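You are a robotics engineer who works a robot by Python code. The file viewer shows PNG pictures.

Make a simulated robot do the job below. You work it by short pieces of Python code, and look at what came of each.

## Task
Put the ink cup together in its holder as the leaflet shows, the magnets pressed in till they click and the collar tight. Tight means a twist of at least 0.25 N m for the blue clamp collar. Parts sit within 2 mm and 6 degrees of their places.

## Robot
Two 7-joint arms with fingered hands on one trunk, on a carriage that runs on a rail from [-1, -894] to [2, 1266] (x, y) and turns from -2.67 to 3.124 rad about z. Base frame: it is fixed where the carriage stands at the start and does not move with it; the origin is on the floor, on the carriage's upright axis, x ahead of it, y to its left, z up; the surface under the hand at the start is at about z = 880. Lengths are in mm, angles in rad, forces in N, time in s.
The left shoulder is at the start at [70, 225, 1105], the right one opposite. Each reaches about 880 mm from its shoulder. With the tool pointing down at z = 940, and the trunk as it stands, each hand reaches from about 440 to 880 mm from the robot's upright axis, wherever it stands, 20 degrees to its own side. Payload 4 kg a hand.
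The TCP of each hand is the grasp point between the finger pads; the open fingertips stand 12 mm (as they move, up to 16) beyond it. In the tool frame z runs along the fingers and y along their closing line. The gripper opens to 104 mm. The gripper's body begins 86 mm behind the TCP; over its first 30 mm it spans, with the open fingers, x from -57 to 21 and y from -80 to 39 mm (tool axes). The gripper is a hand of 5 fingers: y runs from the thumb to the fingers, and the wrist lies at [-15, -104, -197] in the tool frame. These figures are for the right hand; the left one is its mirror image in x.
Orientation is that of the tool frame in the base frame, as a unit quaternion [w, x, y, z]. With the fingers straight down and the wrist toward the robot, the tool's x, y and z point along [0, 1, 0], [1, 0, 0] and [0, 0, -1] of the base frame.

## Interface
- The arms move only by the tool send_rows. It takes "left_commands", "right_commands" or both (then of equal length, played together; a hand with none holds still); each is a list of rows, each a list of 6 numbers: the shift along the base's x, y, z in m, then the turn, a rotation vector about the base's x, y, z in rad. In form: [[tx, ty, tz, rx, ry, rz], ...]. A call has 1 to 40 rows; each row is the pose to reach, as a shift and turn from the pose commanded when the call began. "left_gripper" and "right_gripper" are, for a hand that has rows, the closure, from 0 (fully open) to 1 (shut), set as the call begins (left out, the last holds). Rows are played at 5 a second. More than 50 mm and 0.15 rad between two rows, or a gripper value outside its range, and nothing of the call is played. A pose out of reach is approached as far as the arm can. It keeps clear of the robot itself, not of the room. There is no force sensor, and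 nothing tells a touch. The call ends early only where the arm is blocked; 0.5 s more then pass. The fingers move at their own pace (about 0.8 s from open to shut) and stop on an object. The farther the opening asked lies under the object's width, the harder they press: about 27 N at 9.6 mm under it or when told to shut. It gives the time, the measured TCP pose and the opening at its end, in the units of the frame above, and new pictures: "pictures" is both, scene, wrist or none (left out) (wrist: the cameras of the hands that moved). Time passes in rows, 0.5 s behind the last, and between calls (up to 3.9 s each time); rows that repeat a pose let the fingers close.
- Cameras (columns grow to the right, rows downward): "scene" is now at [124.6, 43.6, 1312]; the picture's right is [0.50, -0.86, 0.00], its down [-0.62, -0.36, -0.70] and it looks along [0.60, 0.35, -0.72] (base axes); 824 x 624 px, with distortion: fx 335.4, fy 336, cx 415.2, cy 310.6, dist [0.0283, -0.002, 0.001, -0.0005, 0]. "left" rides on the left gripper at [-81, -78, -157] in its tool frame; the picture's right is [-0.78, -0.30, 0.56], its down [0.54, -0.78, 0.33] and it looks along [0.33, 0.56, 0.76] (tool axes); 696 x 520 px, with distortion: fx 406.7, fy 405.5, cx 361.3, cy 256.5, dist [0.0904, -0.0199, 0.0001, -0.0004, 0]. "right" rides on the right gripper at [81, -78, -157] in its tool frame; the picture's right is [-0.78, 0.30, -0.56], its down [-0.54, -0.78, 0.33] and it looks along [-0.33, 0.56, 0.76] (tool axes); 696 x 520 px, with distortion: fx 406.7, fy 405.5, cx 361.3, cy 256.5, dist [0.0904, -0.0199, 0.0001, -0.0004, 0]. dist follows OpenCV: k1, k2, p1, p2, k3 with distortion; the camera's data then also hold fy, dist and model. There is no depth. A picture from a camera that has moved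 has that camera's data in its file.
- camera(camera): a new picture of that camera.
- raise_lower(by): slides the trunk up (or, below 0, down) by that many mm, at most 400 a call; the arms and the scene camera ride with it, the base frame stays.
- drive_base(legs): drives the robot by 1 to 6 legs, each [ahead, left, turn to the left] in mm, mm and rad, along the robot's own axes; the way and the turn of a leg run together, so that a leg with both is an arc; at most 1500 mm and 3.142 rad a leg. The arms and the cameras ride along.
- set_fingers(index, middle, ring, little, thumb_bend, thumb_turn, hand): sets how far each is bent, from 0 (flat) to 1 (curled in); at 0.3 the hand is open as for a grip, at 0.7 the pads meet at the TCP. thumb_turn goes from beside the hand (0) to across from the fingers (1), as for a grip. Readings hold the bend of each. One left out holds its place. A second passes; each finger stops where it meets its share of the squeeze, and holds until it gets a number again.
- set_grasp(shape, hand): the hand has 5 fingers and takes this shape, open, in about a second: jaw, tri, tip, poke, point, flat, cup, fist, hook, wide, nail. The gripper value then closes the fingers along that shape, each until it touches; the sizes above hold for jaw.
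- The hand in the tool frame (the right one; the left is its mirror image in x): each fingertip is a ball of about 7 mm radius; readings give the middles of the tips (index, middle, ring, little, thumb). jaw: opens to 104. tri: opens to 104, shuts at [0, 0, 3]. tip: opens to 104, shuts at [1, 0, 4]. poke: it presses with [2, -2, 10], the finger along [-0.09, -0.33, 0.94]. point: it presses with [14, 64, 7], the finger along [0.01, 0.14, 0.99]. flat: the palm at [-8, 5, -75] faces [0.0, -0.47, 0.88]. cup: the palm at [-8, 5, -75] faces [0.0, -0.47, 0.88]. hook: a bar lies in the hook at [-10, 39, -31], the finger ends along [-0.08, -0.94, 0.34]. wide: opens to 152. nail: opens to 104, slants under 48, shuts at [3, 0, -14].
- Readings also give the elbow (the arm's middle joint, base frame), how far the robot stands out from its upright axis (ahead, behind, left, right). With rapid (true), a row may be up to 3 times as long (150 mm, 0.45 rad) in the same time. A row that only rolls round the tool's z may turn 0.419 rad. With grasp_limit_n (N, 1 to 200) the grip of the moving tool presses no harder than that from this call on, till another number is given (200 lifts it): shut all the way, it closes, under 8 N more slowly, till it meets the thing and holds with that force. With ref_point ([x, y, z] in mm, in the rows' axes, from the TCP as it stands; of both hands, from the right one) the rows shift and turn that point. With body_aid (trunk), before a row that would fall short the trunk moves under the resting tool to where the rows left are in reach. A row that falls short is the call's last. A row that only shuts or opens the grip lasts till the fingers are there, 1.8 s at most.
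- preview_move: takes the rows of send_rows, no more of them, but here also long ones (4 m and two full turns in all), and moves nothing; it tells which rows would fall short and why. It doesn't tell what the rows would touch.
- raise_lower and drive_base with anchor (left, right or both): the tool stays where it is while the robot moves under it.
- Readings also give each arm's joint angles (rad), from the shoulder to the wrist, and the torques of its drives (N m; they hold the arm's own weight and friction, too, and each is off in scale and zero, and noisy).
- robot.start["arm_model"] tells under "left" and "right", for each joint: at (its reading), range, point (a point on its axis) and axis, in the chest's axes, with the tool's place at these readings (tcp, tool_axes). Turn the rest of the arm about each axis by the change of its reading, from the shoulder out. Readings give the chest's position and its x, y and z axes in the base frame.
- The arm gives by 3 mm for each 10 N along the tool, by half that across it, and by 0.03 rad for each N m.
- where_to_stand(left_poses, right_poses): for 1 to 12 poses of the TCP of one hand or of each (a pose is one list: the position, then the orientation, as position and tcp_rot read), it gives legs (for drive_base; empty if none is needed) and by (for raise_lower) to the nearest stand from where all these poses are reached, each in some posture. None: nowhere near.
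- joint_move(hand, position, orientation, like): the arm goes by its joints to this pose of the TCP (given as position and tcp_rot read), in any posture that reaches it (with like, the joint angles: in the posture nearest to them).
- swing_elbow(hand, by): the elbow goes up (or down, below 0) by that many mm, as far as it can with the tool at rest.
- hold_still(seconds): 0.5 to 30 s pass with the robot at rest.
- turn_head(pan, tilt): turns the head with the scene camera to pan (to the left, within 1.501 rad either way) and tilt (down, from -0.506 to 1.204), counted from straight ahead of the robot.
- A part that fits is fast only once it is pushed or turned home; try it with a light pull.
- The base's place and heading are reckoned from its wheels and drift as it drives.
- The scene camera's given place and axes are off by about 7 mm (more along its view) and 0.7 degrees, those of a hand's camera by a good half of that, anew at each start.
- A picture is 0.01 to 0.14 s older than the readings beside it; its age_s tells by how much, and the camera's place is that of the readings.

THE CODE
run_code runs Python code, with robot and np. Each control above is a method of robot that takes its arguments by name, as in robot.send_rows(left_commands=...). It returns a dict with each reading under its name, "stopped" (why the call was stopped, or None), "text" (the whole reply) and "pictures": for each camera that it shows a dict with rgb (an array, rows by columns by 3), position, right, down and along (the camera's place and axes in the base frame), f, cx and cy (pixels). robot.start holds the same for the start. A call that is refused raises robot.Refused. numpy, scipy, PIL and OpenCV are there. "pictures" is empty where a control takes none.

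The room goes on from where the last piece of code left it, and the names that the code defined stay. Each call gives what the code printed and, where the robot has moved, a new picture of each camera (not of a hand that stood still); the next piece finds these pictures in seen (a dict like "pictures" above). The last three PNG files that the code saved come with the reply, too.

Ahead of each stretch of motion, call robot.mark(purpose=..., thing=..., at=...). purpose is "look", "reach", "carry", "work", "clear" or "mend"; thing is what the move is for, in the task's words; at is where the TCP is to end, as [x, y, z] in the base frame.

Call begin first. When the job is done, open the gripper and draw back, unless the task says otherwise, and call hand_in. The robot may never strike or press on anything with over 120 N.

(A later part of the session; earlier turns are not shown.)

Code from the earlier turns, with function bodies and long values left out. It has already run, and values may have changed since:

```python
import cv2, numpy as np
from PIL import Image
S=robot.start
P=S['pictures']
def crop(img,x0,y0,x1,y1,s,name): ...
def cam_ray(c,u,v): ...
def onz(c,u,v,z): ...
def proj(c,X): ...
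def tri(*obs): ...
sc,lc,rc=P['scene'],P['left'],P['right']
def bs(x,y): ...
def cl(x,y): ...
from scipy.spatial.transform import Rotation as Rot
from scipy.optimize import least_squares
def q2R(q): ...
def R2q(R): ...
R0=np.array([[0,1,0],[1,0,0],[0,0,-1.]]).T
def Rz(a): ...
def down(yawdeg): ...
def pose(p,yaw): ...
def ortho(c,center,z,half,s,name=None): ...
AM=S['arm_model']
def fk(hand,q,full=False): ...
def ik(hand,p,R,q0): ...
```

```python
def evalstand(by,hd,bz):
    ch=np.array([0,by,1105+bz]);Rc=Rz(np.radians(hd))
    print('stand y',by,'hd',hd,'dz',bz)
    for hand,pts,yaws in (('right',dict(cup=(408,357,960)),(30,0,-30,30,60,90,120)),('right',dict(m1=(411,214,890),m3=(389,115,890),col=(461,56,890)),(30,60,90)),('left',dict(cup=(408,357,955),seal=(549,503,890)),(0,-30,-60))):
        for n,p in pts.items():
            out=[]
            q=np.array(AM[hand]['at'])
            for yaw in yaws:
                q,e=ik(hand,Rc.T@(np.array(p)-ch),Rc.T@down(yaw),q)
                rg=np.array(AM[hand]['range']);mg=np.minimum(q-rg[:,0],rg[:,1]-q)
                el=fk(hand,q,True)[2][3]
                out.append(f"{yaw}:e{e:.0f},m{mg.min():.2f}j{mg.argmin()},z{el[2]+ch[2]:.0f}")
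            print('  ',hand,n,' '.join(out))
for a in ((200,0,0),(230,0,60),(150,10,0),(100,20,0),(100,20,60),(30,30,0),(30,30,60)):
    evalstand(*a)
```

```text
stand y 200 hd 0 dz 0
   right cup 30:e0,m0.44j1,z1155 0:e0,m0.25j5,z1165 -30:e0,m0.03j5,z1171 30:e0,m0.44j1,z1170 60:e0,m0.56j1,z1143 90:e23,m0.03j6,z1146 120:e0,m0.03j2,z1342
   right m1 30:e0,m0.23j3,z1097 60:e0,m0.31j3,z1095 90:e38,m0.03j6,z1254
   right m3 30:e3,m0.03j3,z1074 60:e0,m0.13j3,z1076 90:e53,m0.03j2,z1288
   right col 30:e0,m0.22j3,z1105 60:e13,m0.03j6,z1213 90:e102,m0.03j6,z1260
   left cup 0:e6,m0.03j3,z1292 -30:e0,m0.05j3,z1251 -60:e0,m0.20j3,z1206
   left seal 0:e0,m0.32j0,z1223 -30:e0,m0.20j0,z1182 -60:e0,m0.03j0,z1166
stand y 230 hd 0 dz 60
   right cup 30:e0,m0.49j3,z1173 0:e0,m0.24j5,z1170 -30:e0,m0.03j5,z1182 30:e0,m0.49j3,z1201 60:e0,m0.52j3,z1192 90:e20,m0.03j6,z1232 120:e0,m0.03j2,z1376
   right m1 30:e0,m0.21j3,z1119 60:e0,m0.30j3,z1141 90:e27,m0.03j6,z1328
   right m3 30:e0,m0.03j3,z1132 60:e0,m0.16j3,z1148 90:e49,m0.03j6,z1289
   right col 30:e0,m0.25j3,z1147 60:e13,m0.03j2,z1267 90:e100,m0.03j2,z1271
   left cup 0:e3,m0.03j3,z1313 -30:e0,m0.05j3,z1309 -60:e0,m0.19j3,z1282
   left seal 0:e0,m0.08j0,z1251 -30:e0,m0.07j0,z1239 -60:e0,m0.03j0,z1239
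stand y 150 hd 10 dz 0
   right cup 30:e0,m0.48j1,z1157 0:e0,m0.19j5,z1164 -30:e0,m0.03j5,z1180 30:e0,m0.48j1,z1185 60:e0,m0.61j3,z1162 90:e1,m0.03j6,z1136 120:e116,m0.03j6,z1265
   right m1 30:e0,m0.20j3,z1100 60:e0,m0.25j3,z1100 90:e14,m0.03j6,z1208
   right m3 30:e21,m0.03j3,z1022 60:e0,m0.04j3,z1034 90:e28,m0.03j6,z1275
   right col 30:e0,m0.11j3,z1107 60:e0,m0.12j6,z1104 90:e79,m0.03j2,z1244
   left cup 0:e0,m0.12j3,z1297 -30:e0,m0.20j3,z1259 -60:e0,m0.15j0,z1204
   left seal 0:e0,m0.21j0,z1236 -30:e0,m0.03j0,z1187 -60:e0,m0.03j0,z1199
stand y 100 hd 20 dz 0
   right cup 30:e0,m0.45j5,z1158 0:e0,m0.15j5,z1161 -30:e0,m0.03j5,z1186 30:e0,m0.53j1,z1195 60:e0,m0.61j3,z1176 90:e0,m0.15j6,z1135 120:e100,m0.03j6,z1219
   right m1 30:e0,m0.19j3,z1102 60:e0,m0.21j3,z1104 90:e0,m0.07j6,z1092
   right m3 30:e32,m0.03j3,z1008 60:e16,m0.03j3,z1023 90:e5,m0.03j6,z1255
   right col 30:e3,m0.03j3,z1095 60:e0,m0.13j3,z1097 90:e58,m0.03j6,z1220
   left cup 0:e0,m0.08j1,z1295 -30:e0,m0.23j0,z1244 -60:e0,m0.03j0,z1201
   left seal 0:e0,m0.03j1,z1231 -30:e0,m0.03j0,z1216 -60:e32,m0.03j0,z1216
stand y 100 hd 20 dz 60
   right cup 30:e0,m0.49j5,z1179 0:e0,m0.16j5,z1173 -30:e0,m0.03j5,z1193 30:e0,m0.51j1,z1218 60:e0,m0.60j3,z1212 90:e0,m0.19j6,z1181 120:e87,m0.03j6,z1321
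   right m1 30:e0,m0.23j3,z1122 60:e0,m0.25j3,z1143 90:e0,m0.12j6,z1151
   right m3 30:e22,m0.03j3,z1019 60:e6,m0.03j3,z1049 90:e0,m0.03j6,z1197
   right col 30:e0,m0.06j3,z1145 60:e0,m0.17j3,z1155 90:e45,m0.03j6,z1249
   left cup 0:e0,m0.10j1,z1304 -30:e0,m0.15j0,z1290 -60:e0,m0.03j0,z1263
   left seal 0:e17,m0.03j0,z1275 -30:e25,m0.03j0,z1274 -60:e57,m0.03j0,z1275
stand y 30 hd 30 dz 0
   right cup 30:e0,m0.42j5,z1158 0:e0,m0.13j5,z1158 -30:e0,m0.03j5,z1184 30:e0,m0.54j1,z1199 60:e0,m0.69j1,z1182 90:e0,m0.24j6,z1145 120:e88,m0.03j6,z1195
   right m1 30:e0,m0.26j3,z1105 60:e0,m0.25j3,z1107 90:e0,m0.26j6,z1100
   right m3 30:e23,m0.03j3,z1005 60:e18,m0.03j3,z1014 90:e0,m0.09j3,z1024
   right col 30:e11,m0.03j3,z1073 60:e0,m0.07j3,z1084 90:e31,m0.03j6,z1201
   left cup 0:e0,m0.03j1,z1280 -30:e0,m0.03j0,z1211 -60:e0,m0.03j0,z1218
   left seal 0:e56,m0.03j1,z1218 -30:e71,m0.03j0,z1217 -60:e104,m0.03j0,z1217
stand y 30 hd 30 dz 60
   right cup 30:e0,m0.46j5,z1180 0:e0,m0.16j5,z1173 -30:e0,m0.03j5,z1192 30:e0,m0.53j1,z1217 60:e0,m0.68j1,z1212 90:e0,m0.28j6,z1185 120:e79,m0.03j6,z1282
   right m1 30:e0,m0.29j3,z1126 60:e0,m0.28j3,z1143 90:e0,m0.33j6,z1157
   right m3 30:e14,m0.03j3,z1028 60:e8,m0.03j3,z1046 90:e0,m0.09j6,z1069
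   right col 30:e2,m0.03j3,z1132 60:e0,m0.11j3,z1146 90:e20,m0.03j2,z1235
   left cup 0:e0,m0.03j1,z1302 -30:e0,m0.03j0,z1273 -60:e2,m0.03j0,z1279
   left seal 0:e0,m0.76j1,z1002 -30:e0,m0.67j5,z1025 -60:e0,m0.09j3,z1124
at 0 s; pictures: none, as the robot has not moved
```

```python
def ik(hand,p,R,q0):
    m=AM[hand];rg=np.array(m['range']);lo=rg[:,0]+.02;hi=rg[:,1]-.02
    def f(q):
        a,b=fk(hand,q);mg=np.minimum(q-rg[:,0],rg[:,1]-q)
        return np.r_[a-p,300*Rot.from_matrix(b@R.T).as_rotvec(),0.3*(q-q0),3*np.maximum(0,0.5-mg)]
    r=least_squares(f,np.clip(q0,lo+1e-3,hi-1e-3),bounds=(lo,hi))
    return r.x,np.linalg.norm(r.fun[:6])
for a in ((70,15,0),(70,15,50),(50,20,0),(50,20,50),(100,12,30),(0,25,30)):
    evalstand(*a)
```

```text
stand y 70 hd 15 dz 0
   right cup 30:e0,m0.35j1,z1162 0:e0,m0.17j1,z1228 -30:e0,m0.02j1,z1211 30:e0,m0.35j1,z1178 60:e0,m0.49j1,z1158 90:e0,m0.07j6,z1145 120:e110,m0.02j6,z1215
   right m1 30:e0,m0.34j3,z1110 60:e0,m0.36j3,z1109 90:e0,m0.10j6,z1185
   right m3 30:e0,m0.04j3,z1114 60:e0,m0.08j3,z1115 90:e0,m0.02j6,z1200
   right col 30:e0,m0.12j3,z1104 60:e0,m0.22j3,z1143 90:e48,m0.02j6,z1263
   left cup 0:e0,m0.21j3,z1258 -30:e0,m0.33j3,z1247 -60:e0,m0.34j1,z1247
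   left seal 0:e0,m0.17j0,z1233 -30:e0,m0.06j0,z1206 -60:e11,m0.02j0,z1207
stand y 70 hd 15 dz 50
   right cup 30:e0,m0.35j1,z1162 0:e0,m0.16j1,z1235 -30:e0,m0.02j1,z1216 30:e0,m0.35j1,z1177 60:e0,m0.48j1,z1164 90:e0,m0.10j6,z1197 120:e101,m0.02j6,z1286
   right m1 30:e0,m0.37j3,z1138 60:e0,m0.38j3,z1154 90:e0,m0.22j6,z1245
   right m3 30:e0,m0.07j3,z1185 60:e0,m0.11j3,z1196 90:e0,m0.14j6,z1235
   right col 30:e0,m0.15j3,z1143 60:e0,m0.24j3,z1154 90:e35,m0.02j6,z1282
   left cup 0:e0,m0.20j3,z1302 -30:e0,m0.32j3,z1295 -60:e0,m0.29j0,z1290
   left seal 0:e0,m0.68j5,z977 -30:e0,m0.65j5,z985 -60:e0,m0.49j5,z1023
stand y 50 hd 20 dz 0
   right cup 30:e0,m0.40j1,z1164 0:e0,m0.21j1,z1231 -30:e0,m0.02j1,z1248 30:e0,m0.39j1,z1193 60:e0,m0.53j1,z1174 90:e0,m0.13j6,z1156 120:e103,m0.02j6,z1204
   right m1 30:e0,m0.33j3,z1123 60:e0,m0.34j3,z1123 90:e0,m0.21j6,z1213
   right m3 30:e0,m0.02j3,z1133 60:e0,m0.05j3,z1133 90:e0,m0.14j6,z1193
   right col 30:e0,m0.09j3,z1105 60:e0,m0.18j3,z1105 90:e39,m0.02j6,z1250
   left cup 0:e0,m0.25j1,z1264 -30:e0,m0.30j1,z1255 -60:e0,m0.26j0,z1243
   left seal 0:e0,m0.07j1,z1226 -30:e0,m0.02j0,z1211 -60:e34,m0.02j0,z1213
stand y 50 hd 20 dz 50
   right cup 30:e0,m0.40j1,z1170 0:e0,m0.20j1,z1240 -30:e0,m0.02j1,z1258 30:e0,m0.39j1,z1196 60:e0,m0.53j1,z1187 90:e0,m0.16j6,z1210 120:e95,m0.02j6,z1275
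   right m1 30:e0,m0.36j3,z1137 60:e0,m0.36j3,z1153 90:e0,m0.33j6,z1238
   right m3 30:e0,m0.05j3,z1190 60:e0,m0.08j3,z1174 90:e0,m0.22j3,z1222
   right col 30:e0,m0.11j3,z1149 60:e0,m0.20j3,z1160 90:e27,m0.02j2,z1271
   left cup 0:e0,m0.20j1,z1303 -30:e0,m0.25j1,z1298 -60:e0,m0.19j0,z1282
   left seal 0:e0,m0.70j5,z981 -30:e0,m0.64j5,z993 -60:e0,m0.49j5,z1042
stand y 100 hd 12 dz 30
   right cup 30:e0,m0.38j1,z1163 0:e0,m0.19j1,z1237 -30:e0,m0.02j1,z1253 30:e0,m0.37j1,z1191 60:e0,m0.51j1,z1176 90:e0,m0.06j6,z1172 120:e108,m0.02j6,z1277
   right m1 30:e0,m0.31j3,z1112 60:e0,m0.34j3,z1122 90:e0,m0.06j6,z1221
   right m3 30:e0,m0.03j3,z1136 60:e0,m0.09j3,z1150 90:e3,m0.02j6,z1302
   right col 30:e0,m0.14j3,z1120 60:e0,m0.25j3,z1181 90:e51,m0.02j6,z1272
   left cup 0:e0,m0.14j3,z1287 -30:e0,m0.25j3,z1276 -60:e0,m0.35j1,z1274
   left seal 0:e0,m0.16j0,z1257 -30:e0,m0.09j0,z1238 -60:e7,m0.02j0,z1232
stand y 0 hd 25 dz 30
   right cup 30:e0,m0.37j1,z1166 0:e0,m0.17j1,z1227 -30:e0,m0.02j1,z1200 30:e0,m0.37j1,z1174 60:e0,m0.50j1,z1162 90:e0,m0.17j6,z1186 120:e96,m0.02j6,z1232
   right m1 30:e0,m0.43j3,z1135 60:e0,m0.41j3,z1143 90:e0,m0.39j6,z1226
   right m3 30:e0,m0.10j3,z1159 60:e0,m0.11j3,z1170 90:e0,m0.23j3,z1207
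   right col 30:e0,m0.12j3,z1123 60:e0,m0.19j3,z1130 90:e15,m0.02j6,z1267
   left cup 0:e0,m0.20j1,z1287 -30:e0,m0.22j1,z1279 -60:e0,m0.12j0,z1253
   left seal 0:e0,m0.71j5,z985 -30:e0,m0.60j5,z1006 -60:e0,m0.34j3,z1087
at 0 s; pictures: none, as the robot has not moved
```

```python
LOG=[]   # (tag, camname, picture, readings)
def keep(tag,r):
    global last
    if 'right_position' in r: last=r
    for k,v in r['pictures'].items():
        LOG.append(dict(tag=tag,cam=k,pic=v,rd={a:b for a,b in last.items() if a not in('pictures','text')}))
    return r
keep('start',S)
robot.mark(purpose='reach',thing='magnet',at=[411,214,1000])
r=keep('turned',robot.drive_base(legs=[[0,0,0.42]]))
print(r['text'])
for c in ('left','right'): keep('turned',robot.camera(camera=c))
```

```text
clock: 1.8
left_position: [215.7, 586.2, 1138.0]
left_tcp_rot: [0.0, 0.545, 0.839, 0.0]
left_gripper_width: 103.6
left_shape: jaw
left_bend: [0.3, 0.3, 0.3, 0.3, 0.3, 0.97]
left_fingertips: [[-5.4, 58.5, 3.1], [11.4, 59.2, 4.0], [27.8, 59.5, -0.2], [43.2, 57.1, -19.9], [-0.2, -58.9, 2.1]]
left_joint angles: [0.281, 1.752, 0.318, 1.88, 1.717, -1.47, 0.363]
left_joint torques: [5.26, 11.68, 6.93, -2.73, -0.33, 0.89, 0.0]
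left_elbow: [-163.7, 540.1, 1175.3]
right_position: [546.7, 271.5, 1228.6]
right_tcp_rot: [-0.001, 0.546, 0.838, -0.001]
right_gripper_width: 103.6
right_shape: jaw
right_bend: [0.3, 0.3, 0.3, 0.3, 0.3, 0.97]
right_fingertips: [[6.3, 58.8, 2.5], [-11.3, 58.8, 3.2], [-27.6, 58.5, 0.1], [-42.6, 56.7, -18.2], [-0.2, -59.4, 2.0]]
right_joint angles: [2.101, 0.086, -1.374, 1.059, -1.765, 1.677, -2.189]
right_joint torques: [15.86, 3.07, 5.3, -0.28, -0.7, -0.5, 0.11]
right_elbow: [426.0, -65.2, 1280.0]
trunk travel left (down, up): [-600.0, 340.0]
robot x, y, heading: [-1.3, 2.1, 0.42]
stands out: [719.0, 568.0, 1409.0, 1069.0]
chest position: [0.7, -0.2, 1104.9]
chest axes: [[0.9143, 0.4051, -0.0003], [-0.4051, 0.9143, 0.0007], [0.0006, -0.0005, 1.0]]
head pan, tilt: [0.529, 0.799]
at 2 s; pictures: scene, right, left
```

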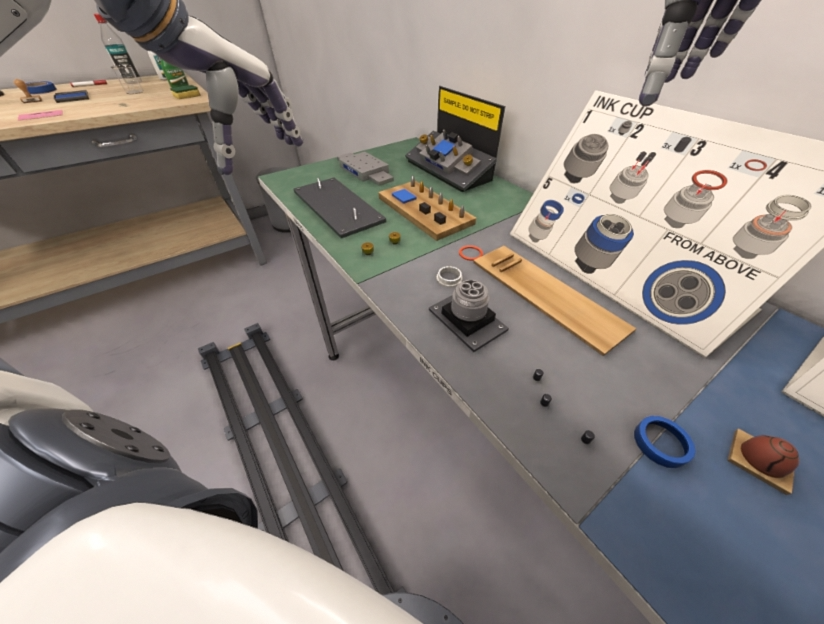

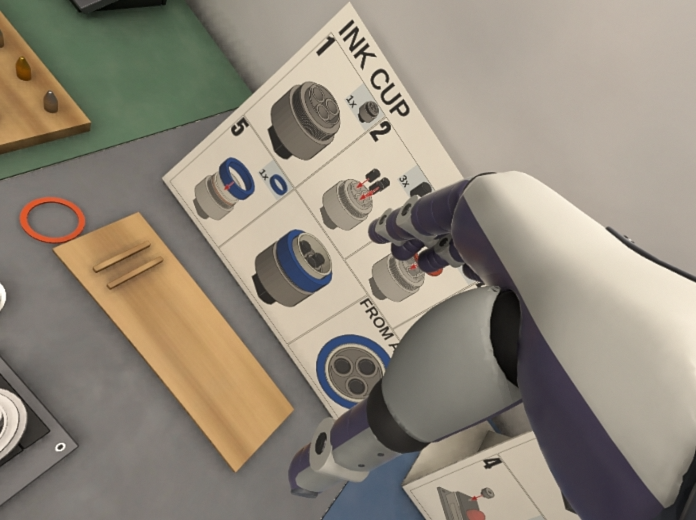

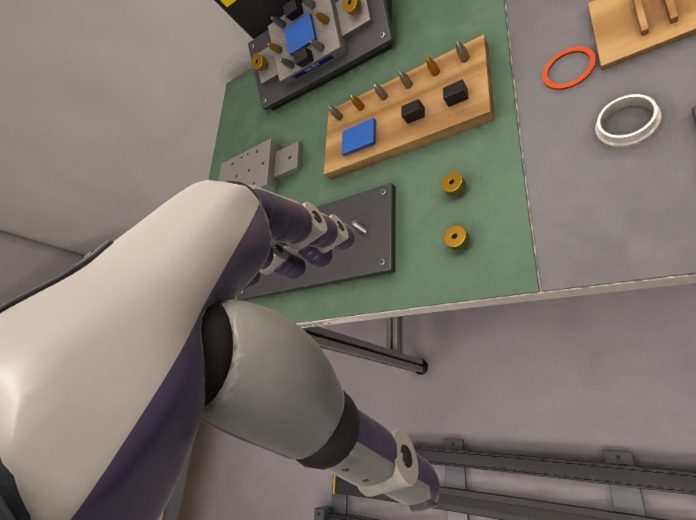

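```python
from scipy.spatial.transform import Slerp
CMD={h:[np.array(last[h+'_position'],float),q2R(last[h+'_tcp_rot'])] for h in('left','right')}
def rows_to(hand,wps,step=35.,astep=0.11,ease=True,nmin=1):
    """wps: list of (pos,R); a smooth path through them"""
    p0,Ra=CMD[hand]
    Ps=[p0]+[np.array(w[0],float) for w in wps];Rs=[Ra]+[w[1] for w in wps]
    L=[max(np.linalg.norm(Ps[i+1]-Ps[i])/step,np.linalg.norm(Rot.from_matrix(Rs[i+1]@Rs[i].T).as_rotvec())/astep,1e-3) for i in range(len(wps))]
    T=np.r_[0,np.cumsum(L)];n=max(nmin,int(np.ceil(T[-1]*(1.15 if ease else 1))))
    u=np.arange(1,n+1)/n
    if ease and n>2: u=0.55*u+0.45*(0.5-0.5*np.cos(np.pi*u))
    t=np.clip(u*T[-1],0,T[-1]);sl=Slerp(T,Rot.from_matrix(np.array(Rs)))
    out=[]
    for x in t:
        p=np.array([np.interp(x,T,np.array(Ps)[:,k]) for k in range(3)])
        out.append([float(a) for a in np.r_[(p-p0)/1000,(sl(x)*Rot.from_matrix(Ra).inv()).as_rotvec()]])
    return out
def status(hand,r=None):
    r=r or last
    p=np.array(r[hand+'_position']);R=q2R(r[hand+'_tcp_rot'])
    print(hand,'t',r['clock'],'pos',p,'err',p-CMD[hand][0],'roterr(deg)',np.degrees(Rot.from_matrix(R@CMD[hand][1].T).as_rotvec()),'w',r[hand+'_gripper_width'],'stopped',r['stopped'])
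def go(hand,wps,grip=None,tag='',pics='both',hold=0,limit=None,**kw):
    rows=rows_to(hand,wps,**kw);rows+= [rows[-1]]*hold
    a={hand+'_commands':rows}
    if grip is not None:a[hand+'_gripper']=float(grip)
    if limit is not None:a['grasp_limit_n']=limit
    if pics:a['pictures']=pics
    r=keep(tag,robot.send_rows(**a))
    CMD[hand]=[np.array(wps[-1][0],float),wps[-1][1]]
    status(hand,r)
    if r['stopped'] or 'short' in r['text']: print(r['text'])
    return r
def prev(hand,wps,**kw):
    print(robot.preview_move(**{hand+'_commands':rows_to(hand,wps,**kw)})['text'])
prev('right',[((411,214,1000),down(35)),((411,214,890),down(35)),((411,214,1000),down(35)),((403,348,1000),down(35)),((403,348,960),down(35))],step=60)
prev('right',[((389,115,1000),down(60)),((389,115,890),down(60)),((389,115,1000),down(60)),((419,357,1000),down(90)),((419,357,960),down(90))],step=60)
prev('right',[((461,56,1000),down(60)),((461,56,890),down(60)),((461,56,1000),down(60)),((408,357,1000),down(95)),((408,357,950),down(95)),((408,357,950),down(-10))],step=80,astep=.3)
prev('left',[((549,503,1000),down(0)),((549,503,885),down(0)),((549,503,1000),down(0)),((408,357,1000),down(-20)),((408,357,950),down(-20))],step=60)
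```

```text
every row is in reach
right fingertips at the last pose, as now bent (base frame): [[445.0, 387.0, 957.0], [455.0, 374.0, 956.0], [465.0, 360.0, 960.0], [472.0, 346.0, 979.0], [352.0, 315.0, 958.0]]
every row is in reach
right fingertips at the last pose, as now bent (base frame): [[411.0, 416.0, 957.0], [428.0, 417.0, 956.0], [445.0, 417.0, 960.0], [460.0, 415.0, 979.0], [417.0, 299.0, 958.0]]
every row is in reach
right fingertips at the last pose, as now bent (base frame): [[464.0, 354.0, 947.0], [462.0, 337.0, 946.0], [459.0, 320.0, 950.0], [454.0, 306.0, 969.0], [348.0, 368.0, 948.0]]
every row is in reach
left fingertips at the last pose, as now bent (base frame): [[461.0, 332.0, 947.0], [468.0, 347.0, 946.0], [474.0, 363.0, 950.0], [477.0, 378.0, 969.0], [353.0, 377.0, 948.0]]
at 2 s; pictures: scene
```

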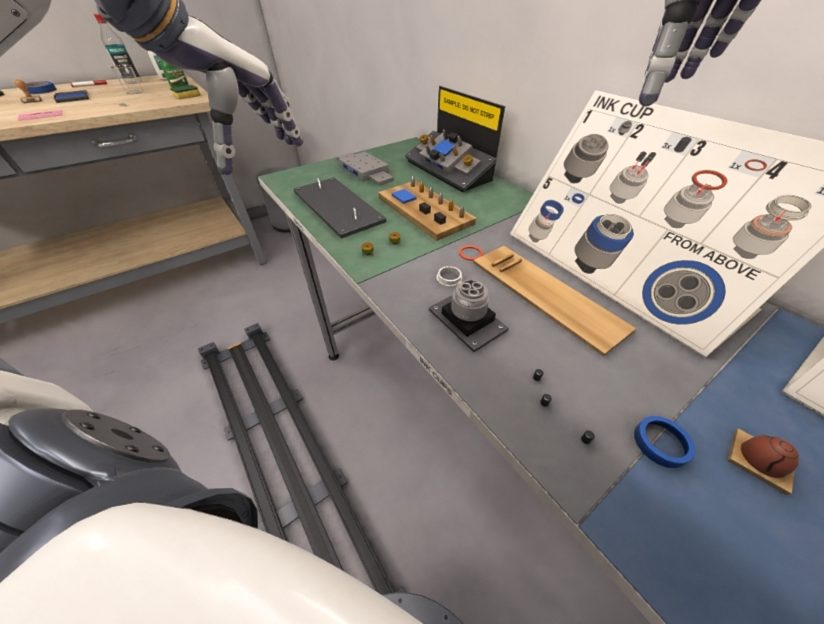

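```python
robot.mark(purpose='reach',thing='magnet',at=[411,214,892])
r=keep('tip',robot.set_grasp(shape='tip',hand='right'))
print(r['right_fingertips'],r['right_gripper_width'])
r=go('right',[((445,240,1100),down(31))],grip=0.68,tag='a1')
print(r['right_fingertips'])
Image.fromarray(r['pictures']['right']['rgb']).save('a.png')
r=go('right',[((411,214,985),down(35))],tag='a2')
print(r['right_fingertips'])
```

```text
[[0.8, 57.4, 3.3], [-9.7, -3.1, -45.9], [-24.4, -7.5, -51.6], [-37.5, -9.3, -55.9], [-0.2, -59.4, 2.0]] 103.2
right t 4.4 pos [ 442.6  241.4 1098.4] err [-2.4  1.4 -1.6] roterr(deg) [ 0.04 -0.16  0.02] w 30.0 stopped None
[[1.8, 13.2, 1.8], [-8.8, -3.2, -49.7], [-24.9, -6.3, -56.6], [-36.3, -8.4, -63.1], [1.1, -17.3, 0.9]]
right t 5.9 pos [408.1 214.6 985.3] err [-2.9  0.6  0.3] roterr(deg) [ 0.2  -0.36 -0.18] w 35.1 stopped None
[[0.1, 22.2, 4.5], [-9.3, -4.2, -46.6], [-24.9, -6.2, -54.4], [-36.4, -9.3, -63.0], [0.3, -24.8, 3.2]]
at 6 s; pictures: scene, right, a.png
```

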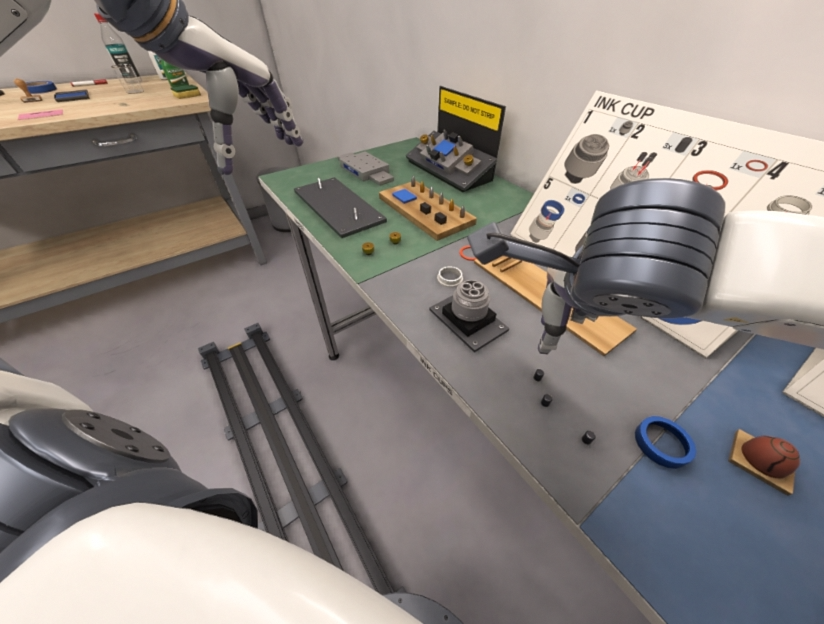

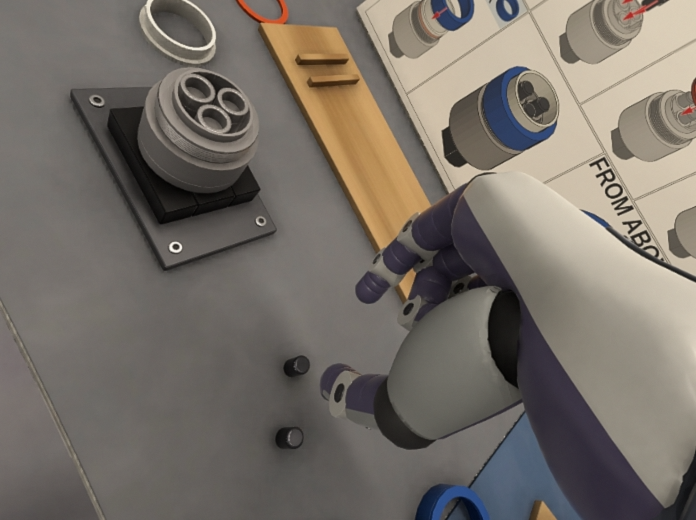

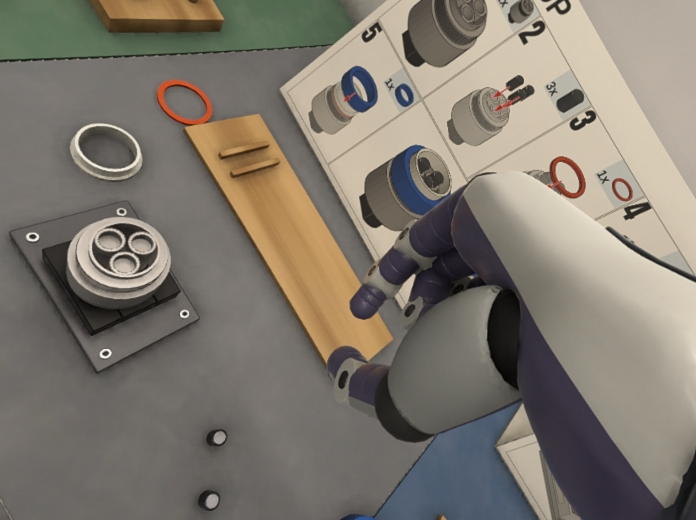

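```python
r=robot.camera(camera='right');print(r['text']);print(r.keys())
print({a:b for a,b in r['pictures']['right'].items() if a!='rgb'})
print({a:b for a,b in seen['right'].items() if a!='rgb'})
print({a:b for a,b in LOG[-1]['pic'].items() if a!='rgb'})
print([(i,l['tag'],l['cam']) for i,l in enumerate(LOG)])
print(np.abs(r['pictures']['right']['rgb'].astype(float)-seen['right']['rgb']).mean())
print(last['text'])
```

```text
taken
dict_keys(['stopped', 'text', 'taken', 'pictures'])
{'position': array([ 296.5,  235.9, 1140.1]), 'right': array([ 0.68, -0.47,  0.56]), 'down': array([-0.33, -0.88, -0.34]), 'along': array([ 0.65,  0.05, -0.76]), 'f': 406.7, 'cx': 361.3, 'cy': 256.5, 'fy': 405.5, 'dist': array([ 0.09, -0.02,  0.  , -0.  ,  0.  ]), 'model': 'radial', 'age_s': 0.034}
{'position': array([ 296.5,  235.9, 1140.1]), 'right': array([ 0.68, -0.47,  0.56]), 'down': array([-0.33, -0.88, -0.34]), 'along': array([ 0.65,  0.05, -0.76]), 'f': 406.7, 'cx': 361.3, 'cy': 256.5, 'fy': 405.5, 'dist': array([ 0.09, -0.02,  0.  , -0.  ,  0.  ]), 'model': 'radial', 'age_s': 0.034}
{'position': array([ 296.5,  235.9, 1140.1]), 'right': array([ 0.68, -0.47,  0.56]), 'down': array([-0.33, -0.88, -0.34]), 'along': array([ 0.65,  0.05, -0.76]), 'f': 406.7, 'cx': 361.3, 'cy': 256.5, 'fy': 405.5, 'dist': array([ 0.09, -0.02,  0.  , -0.  ,  0.  ]), 'model': 'radial', 'age_s': 0.034}
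[(0, 'start', 'scene'), (1, 'start', 'right'), (2, 'start', 'left'), (3, 'turned', 'scene'), (4, 'turned', 'left'), (5, 'turned', 'right'), (6, 'a1', 'scene'), (7, 'a1', 'right'), (8, 'a2', 'scene'), (9, 'a2', 'right')]
0.85792716622458
clock: 5.9
left_position: [215.5, 586.5, 1138.3]
left_tcp_rot: [0.0, 0.545, 0.839, 0.0]
left_gripper_width: 103.6
left_shape: jaw
left_bend: [0.3, 0.3, 0.3, 0.3, 0.3, 0.97]
left_fingertips: [[-5.4, 58.5, 3.1], [11.4, 59.2, 4.0], [27.8, 59.5, -0.2], [43.2, 57.1, -19.9], [-0.2, -58.9, 2.1]]
left_joint angles: [0.281, 1.752, 0.318, 1.88, 1.717, -1.47, 0.363]
left_joint torques: [5.78, 11.67, 6.85, -2.41, -0.36, 0.83, 0.06]
left_elbow: [-163.7, 540.1, 1175.3]
right_position: [408.1, 214.6, 985.3]
right_tcp_rot: [0.002, 0.463, 0.886, 0.003]
right_gripper_width: 35.1
right_shape: tip
right_bend: [0.57, 0.93, 0.95, 0.96, 0.56, 1.0]
right_fingertips: [[0.1, 22.2, 4.5], [-9.3, -4.2, -46.6], [-24.9, -6.2, -54.4], [-36.4, -9.3, -63.0], [0.3, -24.8, 3.2]]
right_joint angles: [1.787, 0.351, -1.534, 2.066, -1.991, 1.548, -1.606]
right_joint torques: [13.4, 0.99, 7.0, -0.73, -0.73, -0.08, 0.07]
right_elbow: [487.2, -138.9, 1176.6]
right joints allow a turn about the tool's z of: [5.585, -1.047]
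trunk travel left (down, up): [-600.0, 340.0]
robot x, y, heading: [-1.3, 2.2, 0.42]
stands out: [720.0, 569.0, 1409.0, 1069.0]
chest position: [-0.0, 0.0, 1105.4]
chest axes: [[0.9141, 0.4056, 0.0], [-0.4056, 0.9141, -0.0001], [0.0, 0.0001, 1.0]]
head pan, tilt: [0.529, 0.799]
at 6 s; pictures: none, as the robot has not moved
```

```python
def avg_pic(cam,n=4):
    ps=[robot.camera(camera=cam)['pictures'][cam] for _ in range(n)]
    p=dict(ps[-1]);p['rgb']=np.clip(np.mean([x['rgb'].astype(float) for x in ps],0)+.5,0,255).astype(np.uint8)
    return p
def zoom(c,x0,y0,x1,y1,s,name=None,gamma=1.0,marks=None,grid=10):
    im=c['rgb'][y0:y1,x0:x1]
    if gamma!=1: im=(255*(im/255.)**gamma).astype(np.uint8)
    im=np.ascontiguousarray(cv2.resize(im,None,fx=s,fy=s,interpolation=cv2.INTER_CUBIC))
    if marks is not None:
        for m in marks:
            pts,col=m
            for u,v in np.atleast_2d(pts):
                cv2.circle(im,(int(round(((u-x0+.5)*s-.5)*16)),int(round(((v-y0+.5)*s-.5)*16))),20,col,-1,cv2.LINE_AA,4)
    if grid:
        for x in range((x0//grid+1)*grid,x1,grid):
            X=int((x-x0+.5)*s);cv2.line(im,(X,0),(X,6),(255,255,0),1)
            if (x//grid)%2==0: cv2.putText(im,str(x),(X-12,18),0,.4,(255,255,0),1)
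        for y in range((y0//grid+1)*grid,y1,grid):
            Y=int((y-y0+.5)*s);cv2.line(im,(0,Y),(6,Y),(255,255,0),1)
            if (y//grid)%2==0: cv2.putText(im,str(y),(8,Y+4),0,.4,(255,255,0),1)
    if name: Image.fromarray(im).save(name)
    return im
LOG[9]['pic']=avg_pic('right')
zoom(LOG[9]['pic'],130,55,270,205,8,'a.png')
zoom(LOG[9]['pic'],260,270,400,460,6,'b.png',gamma=.7)
zoom(LOG[7]['pic'],55,205,185,320,8,'c.png')
```

```text
at 6 s; pictures: a.png, b.png, c.png
```

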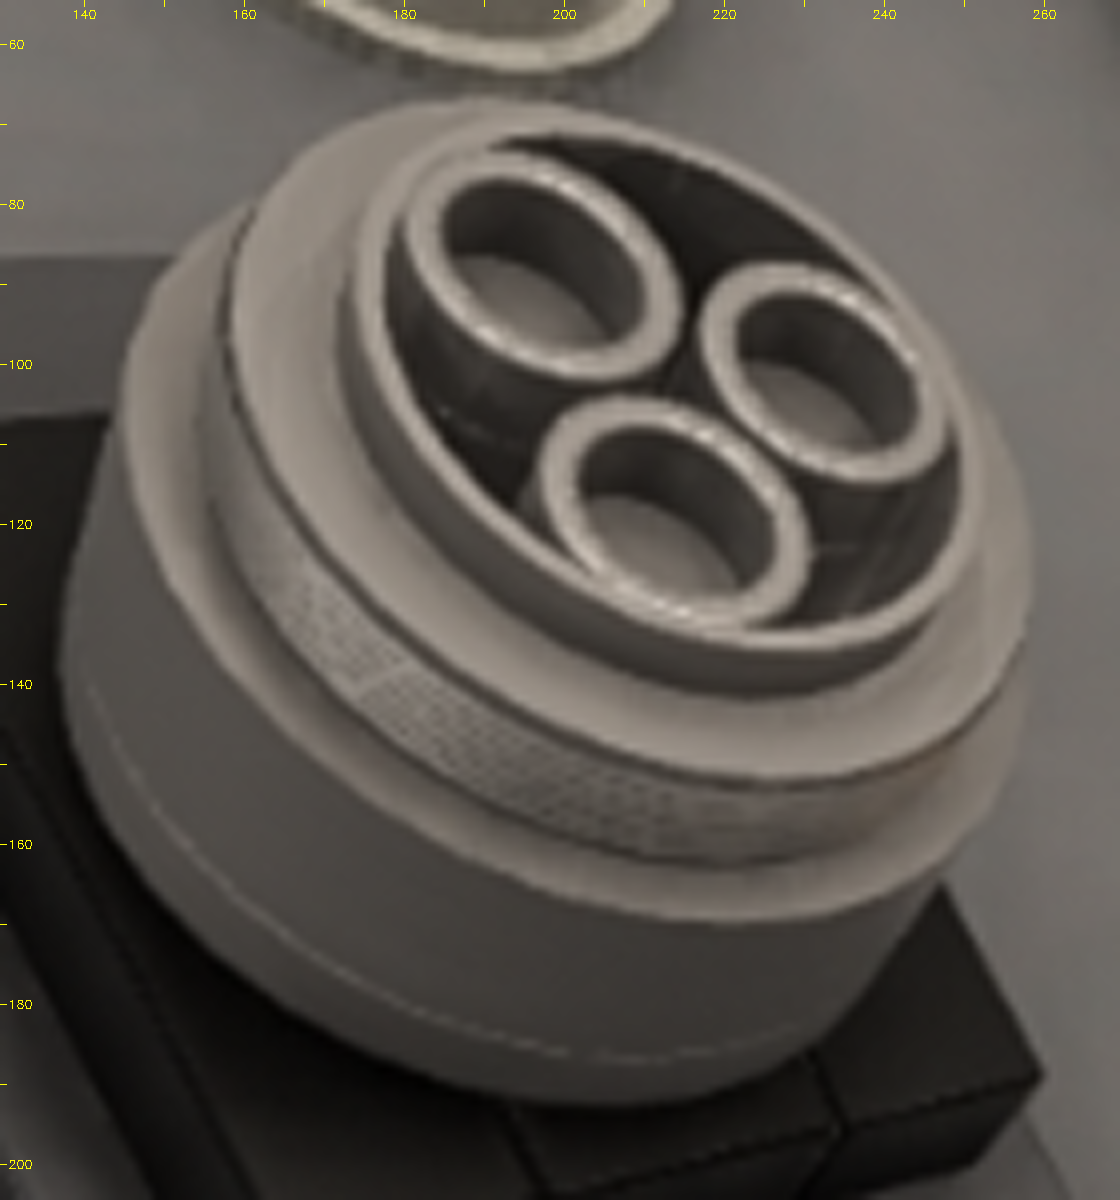

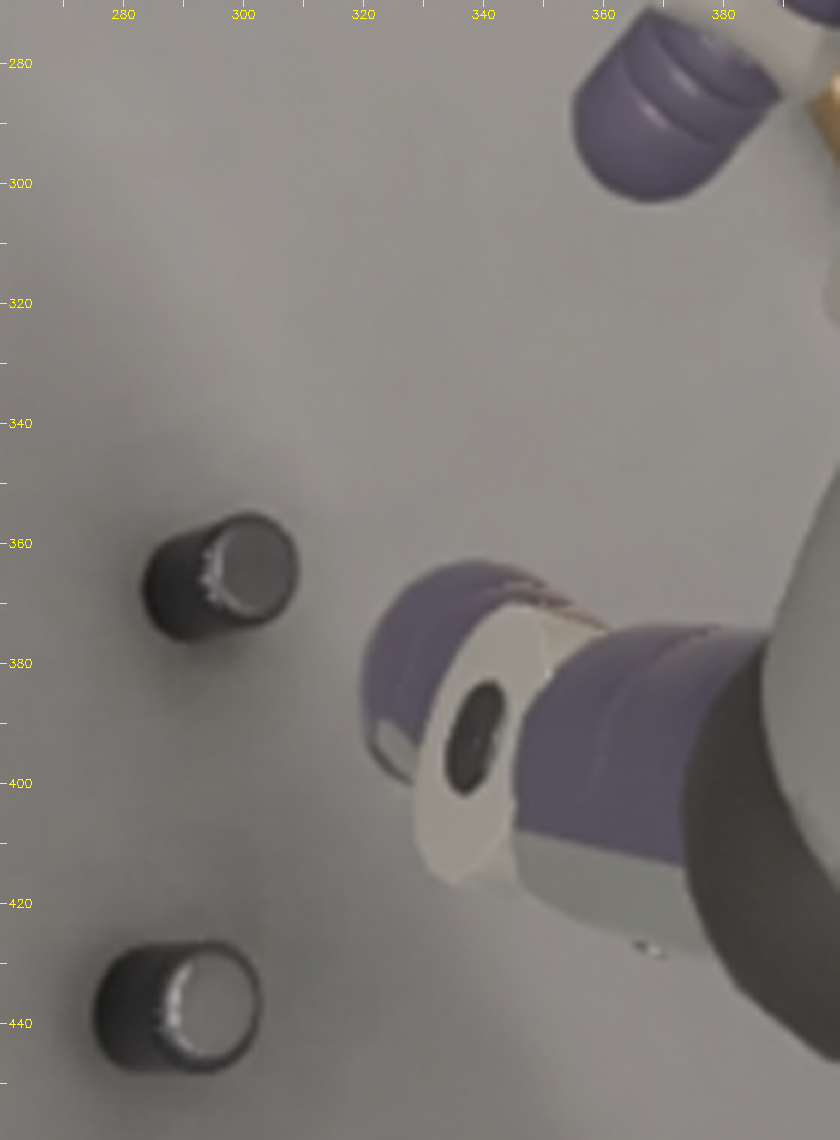

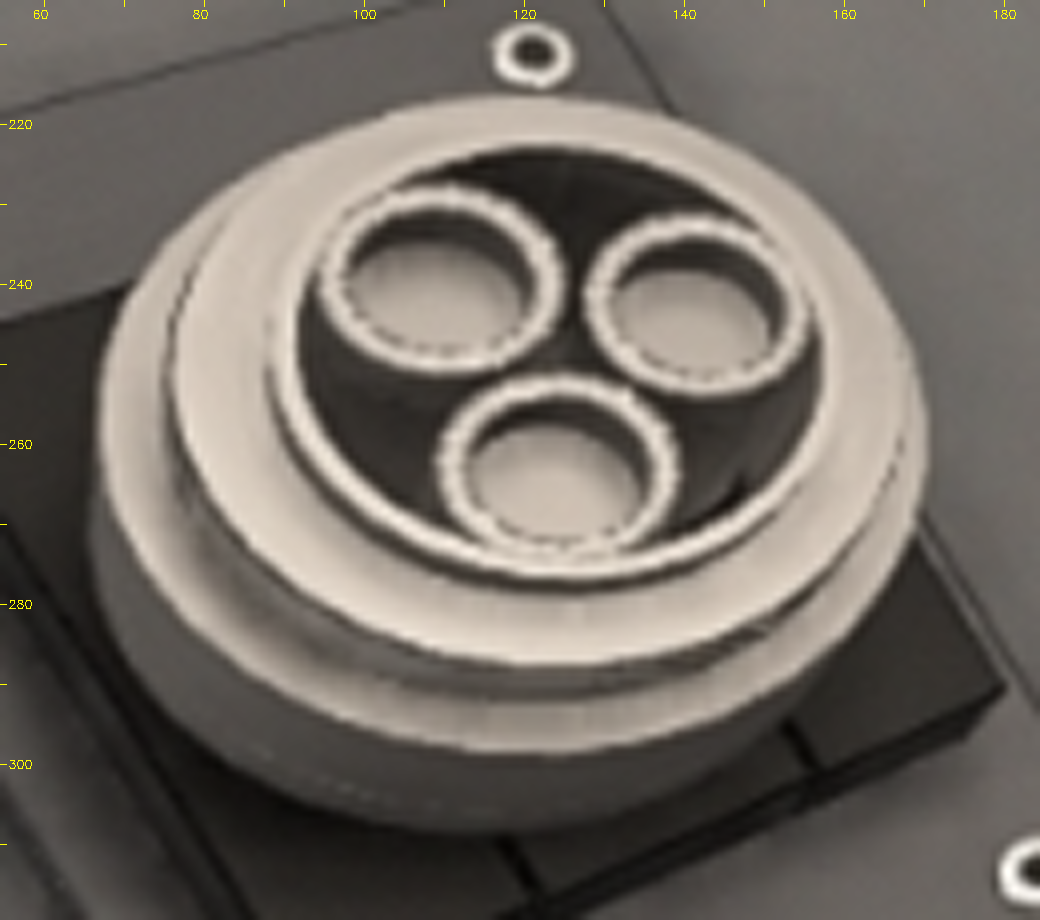

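```python
sift=cv2.SIFT_create(contrastThreshold=0.02,enable_precise_upscale=True) if 'enable_precise_upscale' in (cv2.SIFT_create.__doc__ or '') else cv2.SIFT_create(contrastThreshold=0.02)
print(cv2.__version__,'enable_precise_upscale' in (cv2.SIFT_create.__doc__ or ''))
def handmask(l):
    h,w=l['pic']['rgb'].shape[:2];m=np.full((h,w),255,np.uint8)
    if l['cam'] in('right','left'):
        poly=np.array([[275,520],[275,440],[310,340],[340,280],[355,200],[440,165],[530,160],[696,240],[696,520]])
        if l['cam']=='left': poly=np.c_[721-poly[:,0],poly[:,1]]; poly[-2:,0]=0
        cv2.fillPoly(m,[poly.astype(np.int32)],0)
    return m
def feats(l):
    if 'kp' not in l:
        g=cv2.cvtColor(l['pic']['rgb'],cv2.COLOR_RGB2GRAY)
        kp,de=sift.detectAndCompute(g,handmask(l));l['kp']=np.array([k.pt for k in kp]);l['de']=de;l['ks']=np.array([k.size for k in kp])
    return l['kp'],l['de']
def match(i,j,tol=9):
    a,da=feats(LOG[i]);b,db=feats(LOG[j]);out=[]
    for m,n in cv2.BFMatcher().knnMatch(da,db,k=2):
        if m.distance<0.75*n.distance and LOG[i]['ks'][m.queryIdx]<9 and LOG[j]['ks'][m.trainIdx]<9:
            X,e=tri((LOG[i]['pic'],*a[m.queryIdx]),(LOG[j]['pic'],*b[m.trainIdx]))
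            if max(e)<tol and 865<X[2]<1150 and 290<X[0]<850: out.append((m.queryIdx,m.trainIdx,X))
    return out
ids=[0,1,2,3,4,5,7,9]
MM={}
for i in ids:
    for j in ids:
        if i<j: MM[i,j]=match(i,j)
print({k:len(v) for k,v in MM.items()})
ims=[]
for i,b in ((9,(60,80,290,280)),(7,(0,190,230,390))):
    ims.append(zoom(LOG[i]['pic'],*b,5,gamma=.8))
Image.fromarray(ims[0]).save('a.png');Image.fromarray(ims[1]).save('b.png')
zoom(LOG[7]['pic'],180,415,250,515,8,'c.png',gamma=.7)
```

```text
4.12.0 True
{(0, 1): 32, (0, 2): 15, (0, 3): 212, (0, 4): 16, (0, 5): 33, (0, 7): 44, (0, 9): 16, (1, 2): 4, (1, 3): 18, (1, 4): 0, (1, 5): 2, (1, 7): 1, (1, 9): 8, (2, 3): 20, (2, 4): 3, (2, 5): 63, (2, 7): 53, (2, 9): 27, (3, 4): 20, (3, 5): 20, (3, 7): 31, (3, 9): 32, (4, 5): 2, (4, 7): 3, (4, 9): 3, (5, 7): 83, (5, 9): 28, (7, 9): 33}
at 6 s; pictures: a.png, b.png, c.png
```

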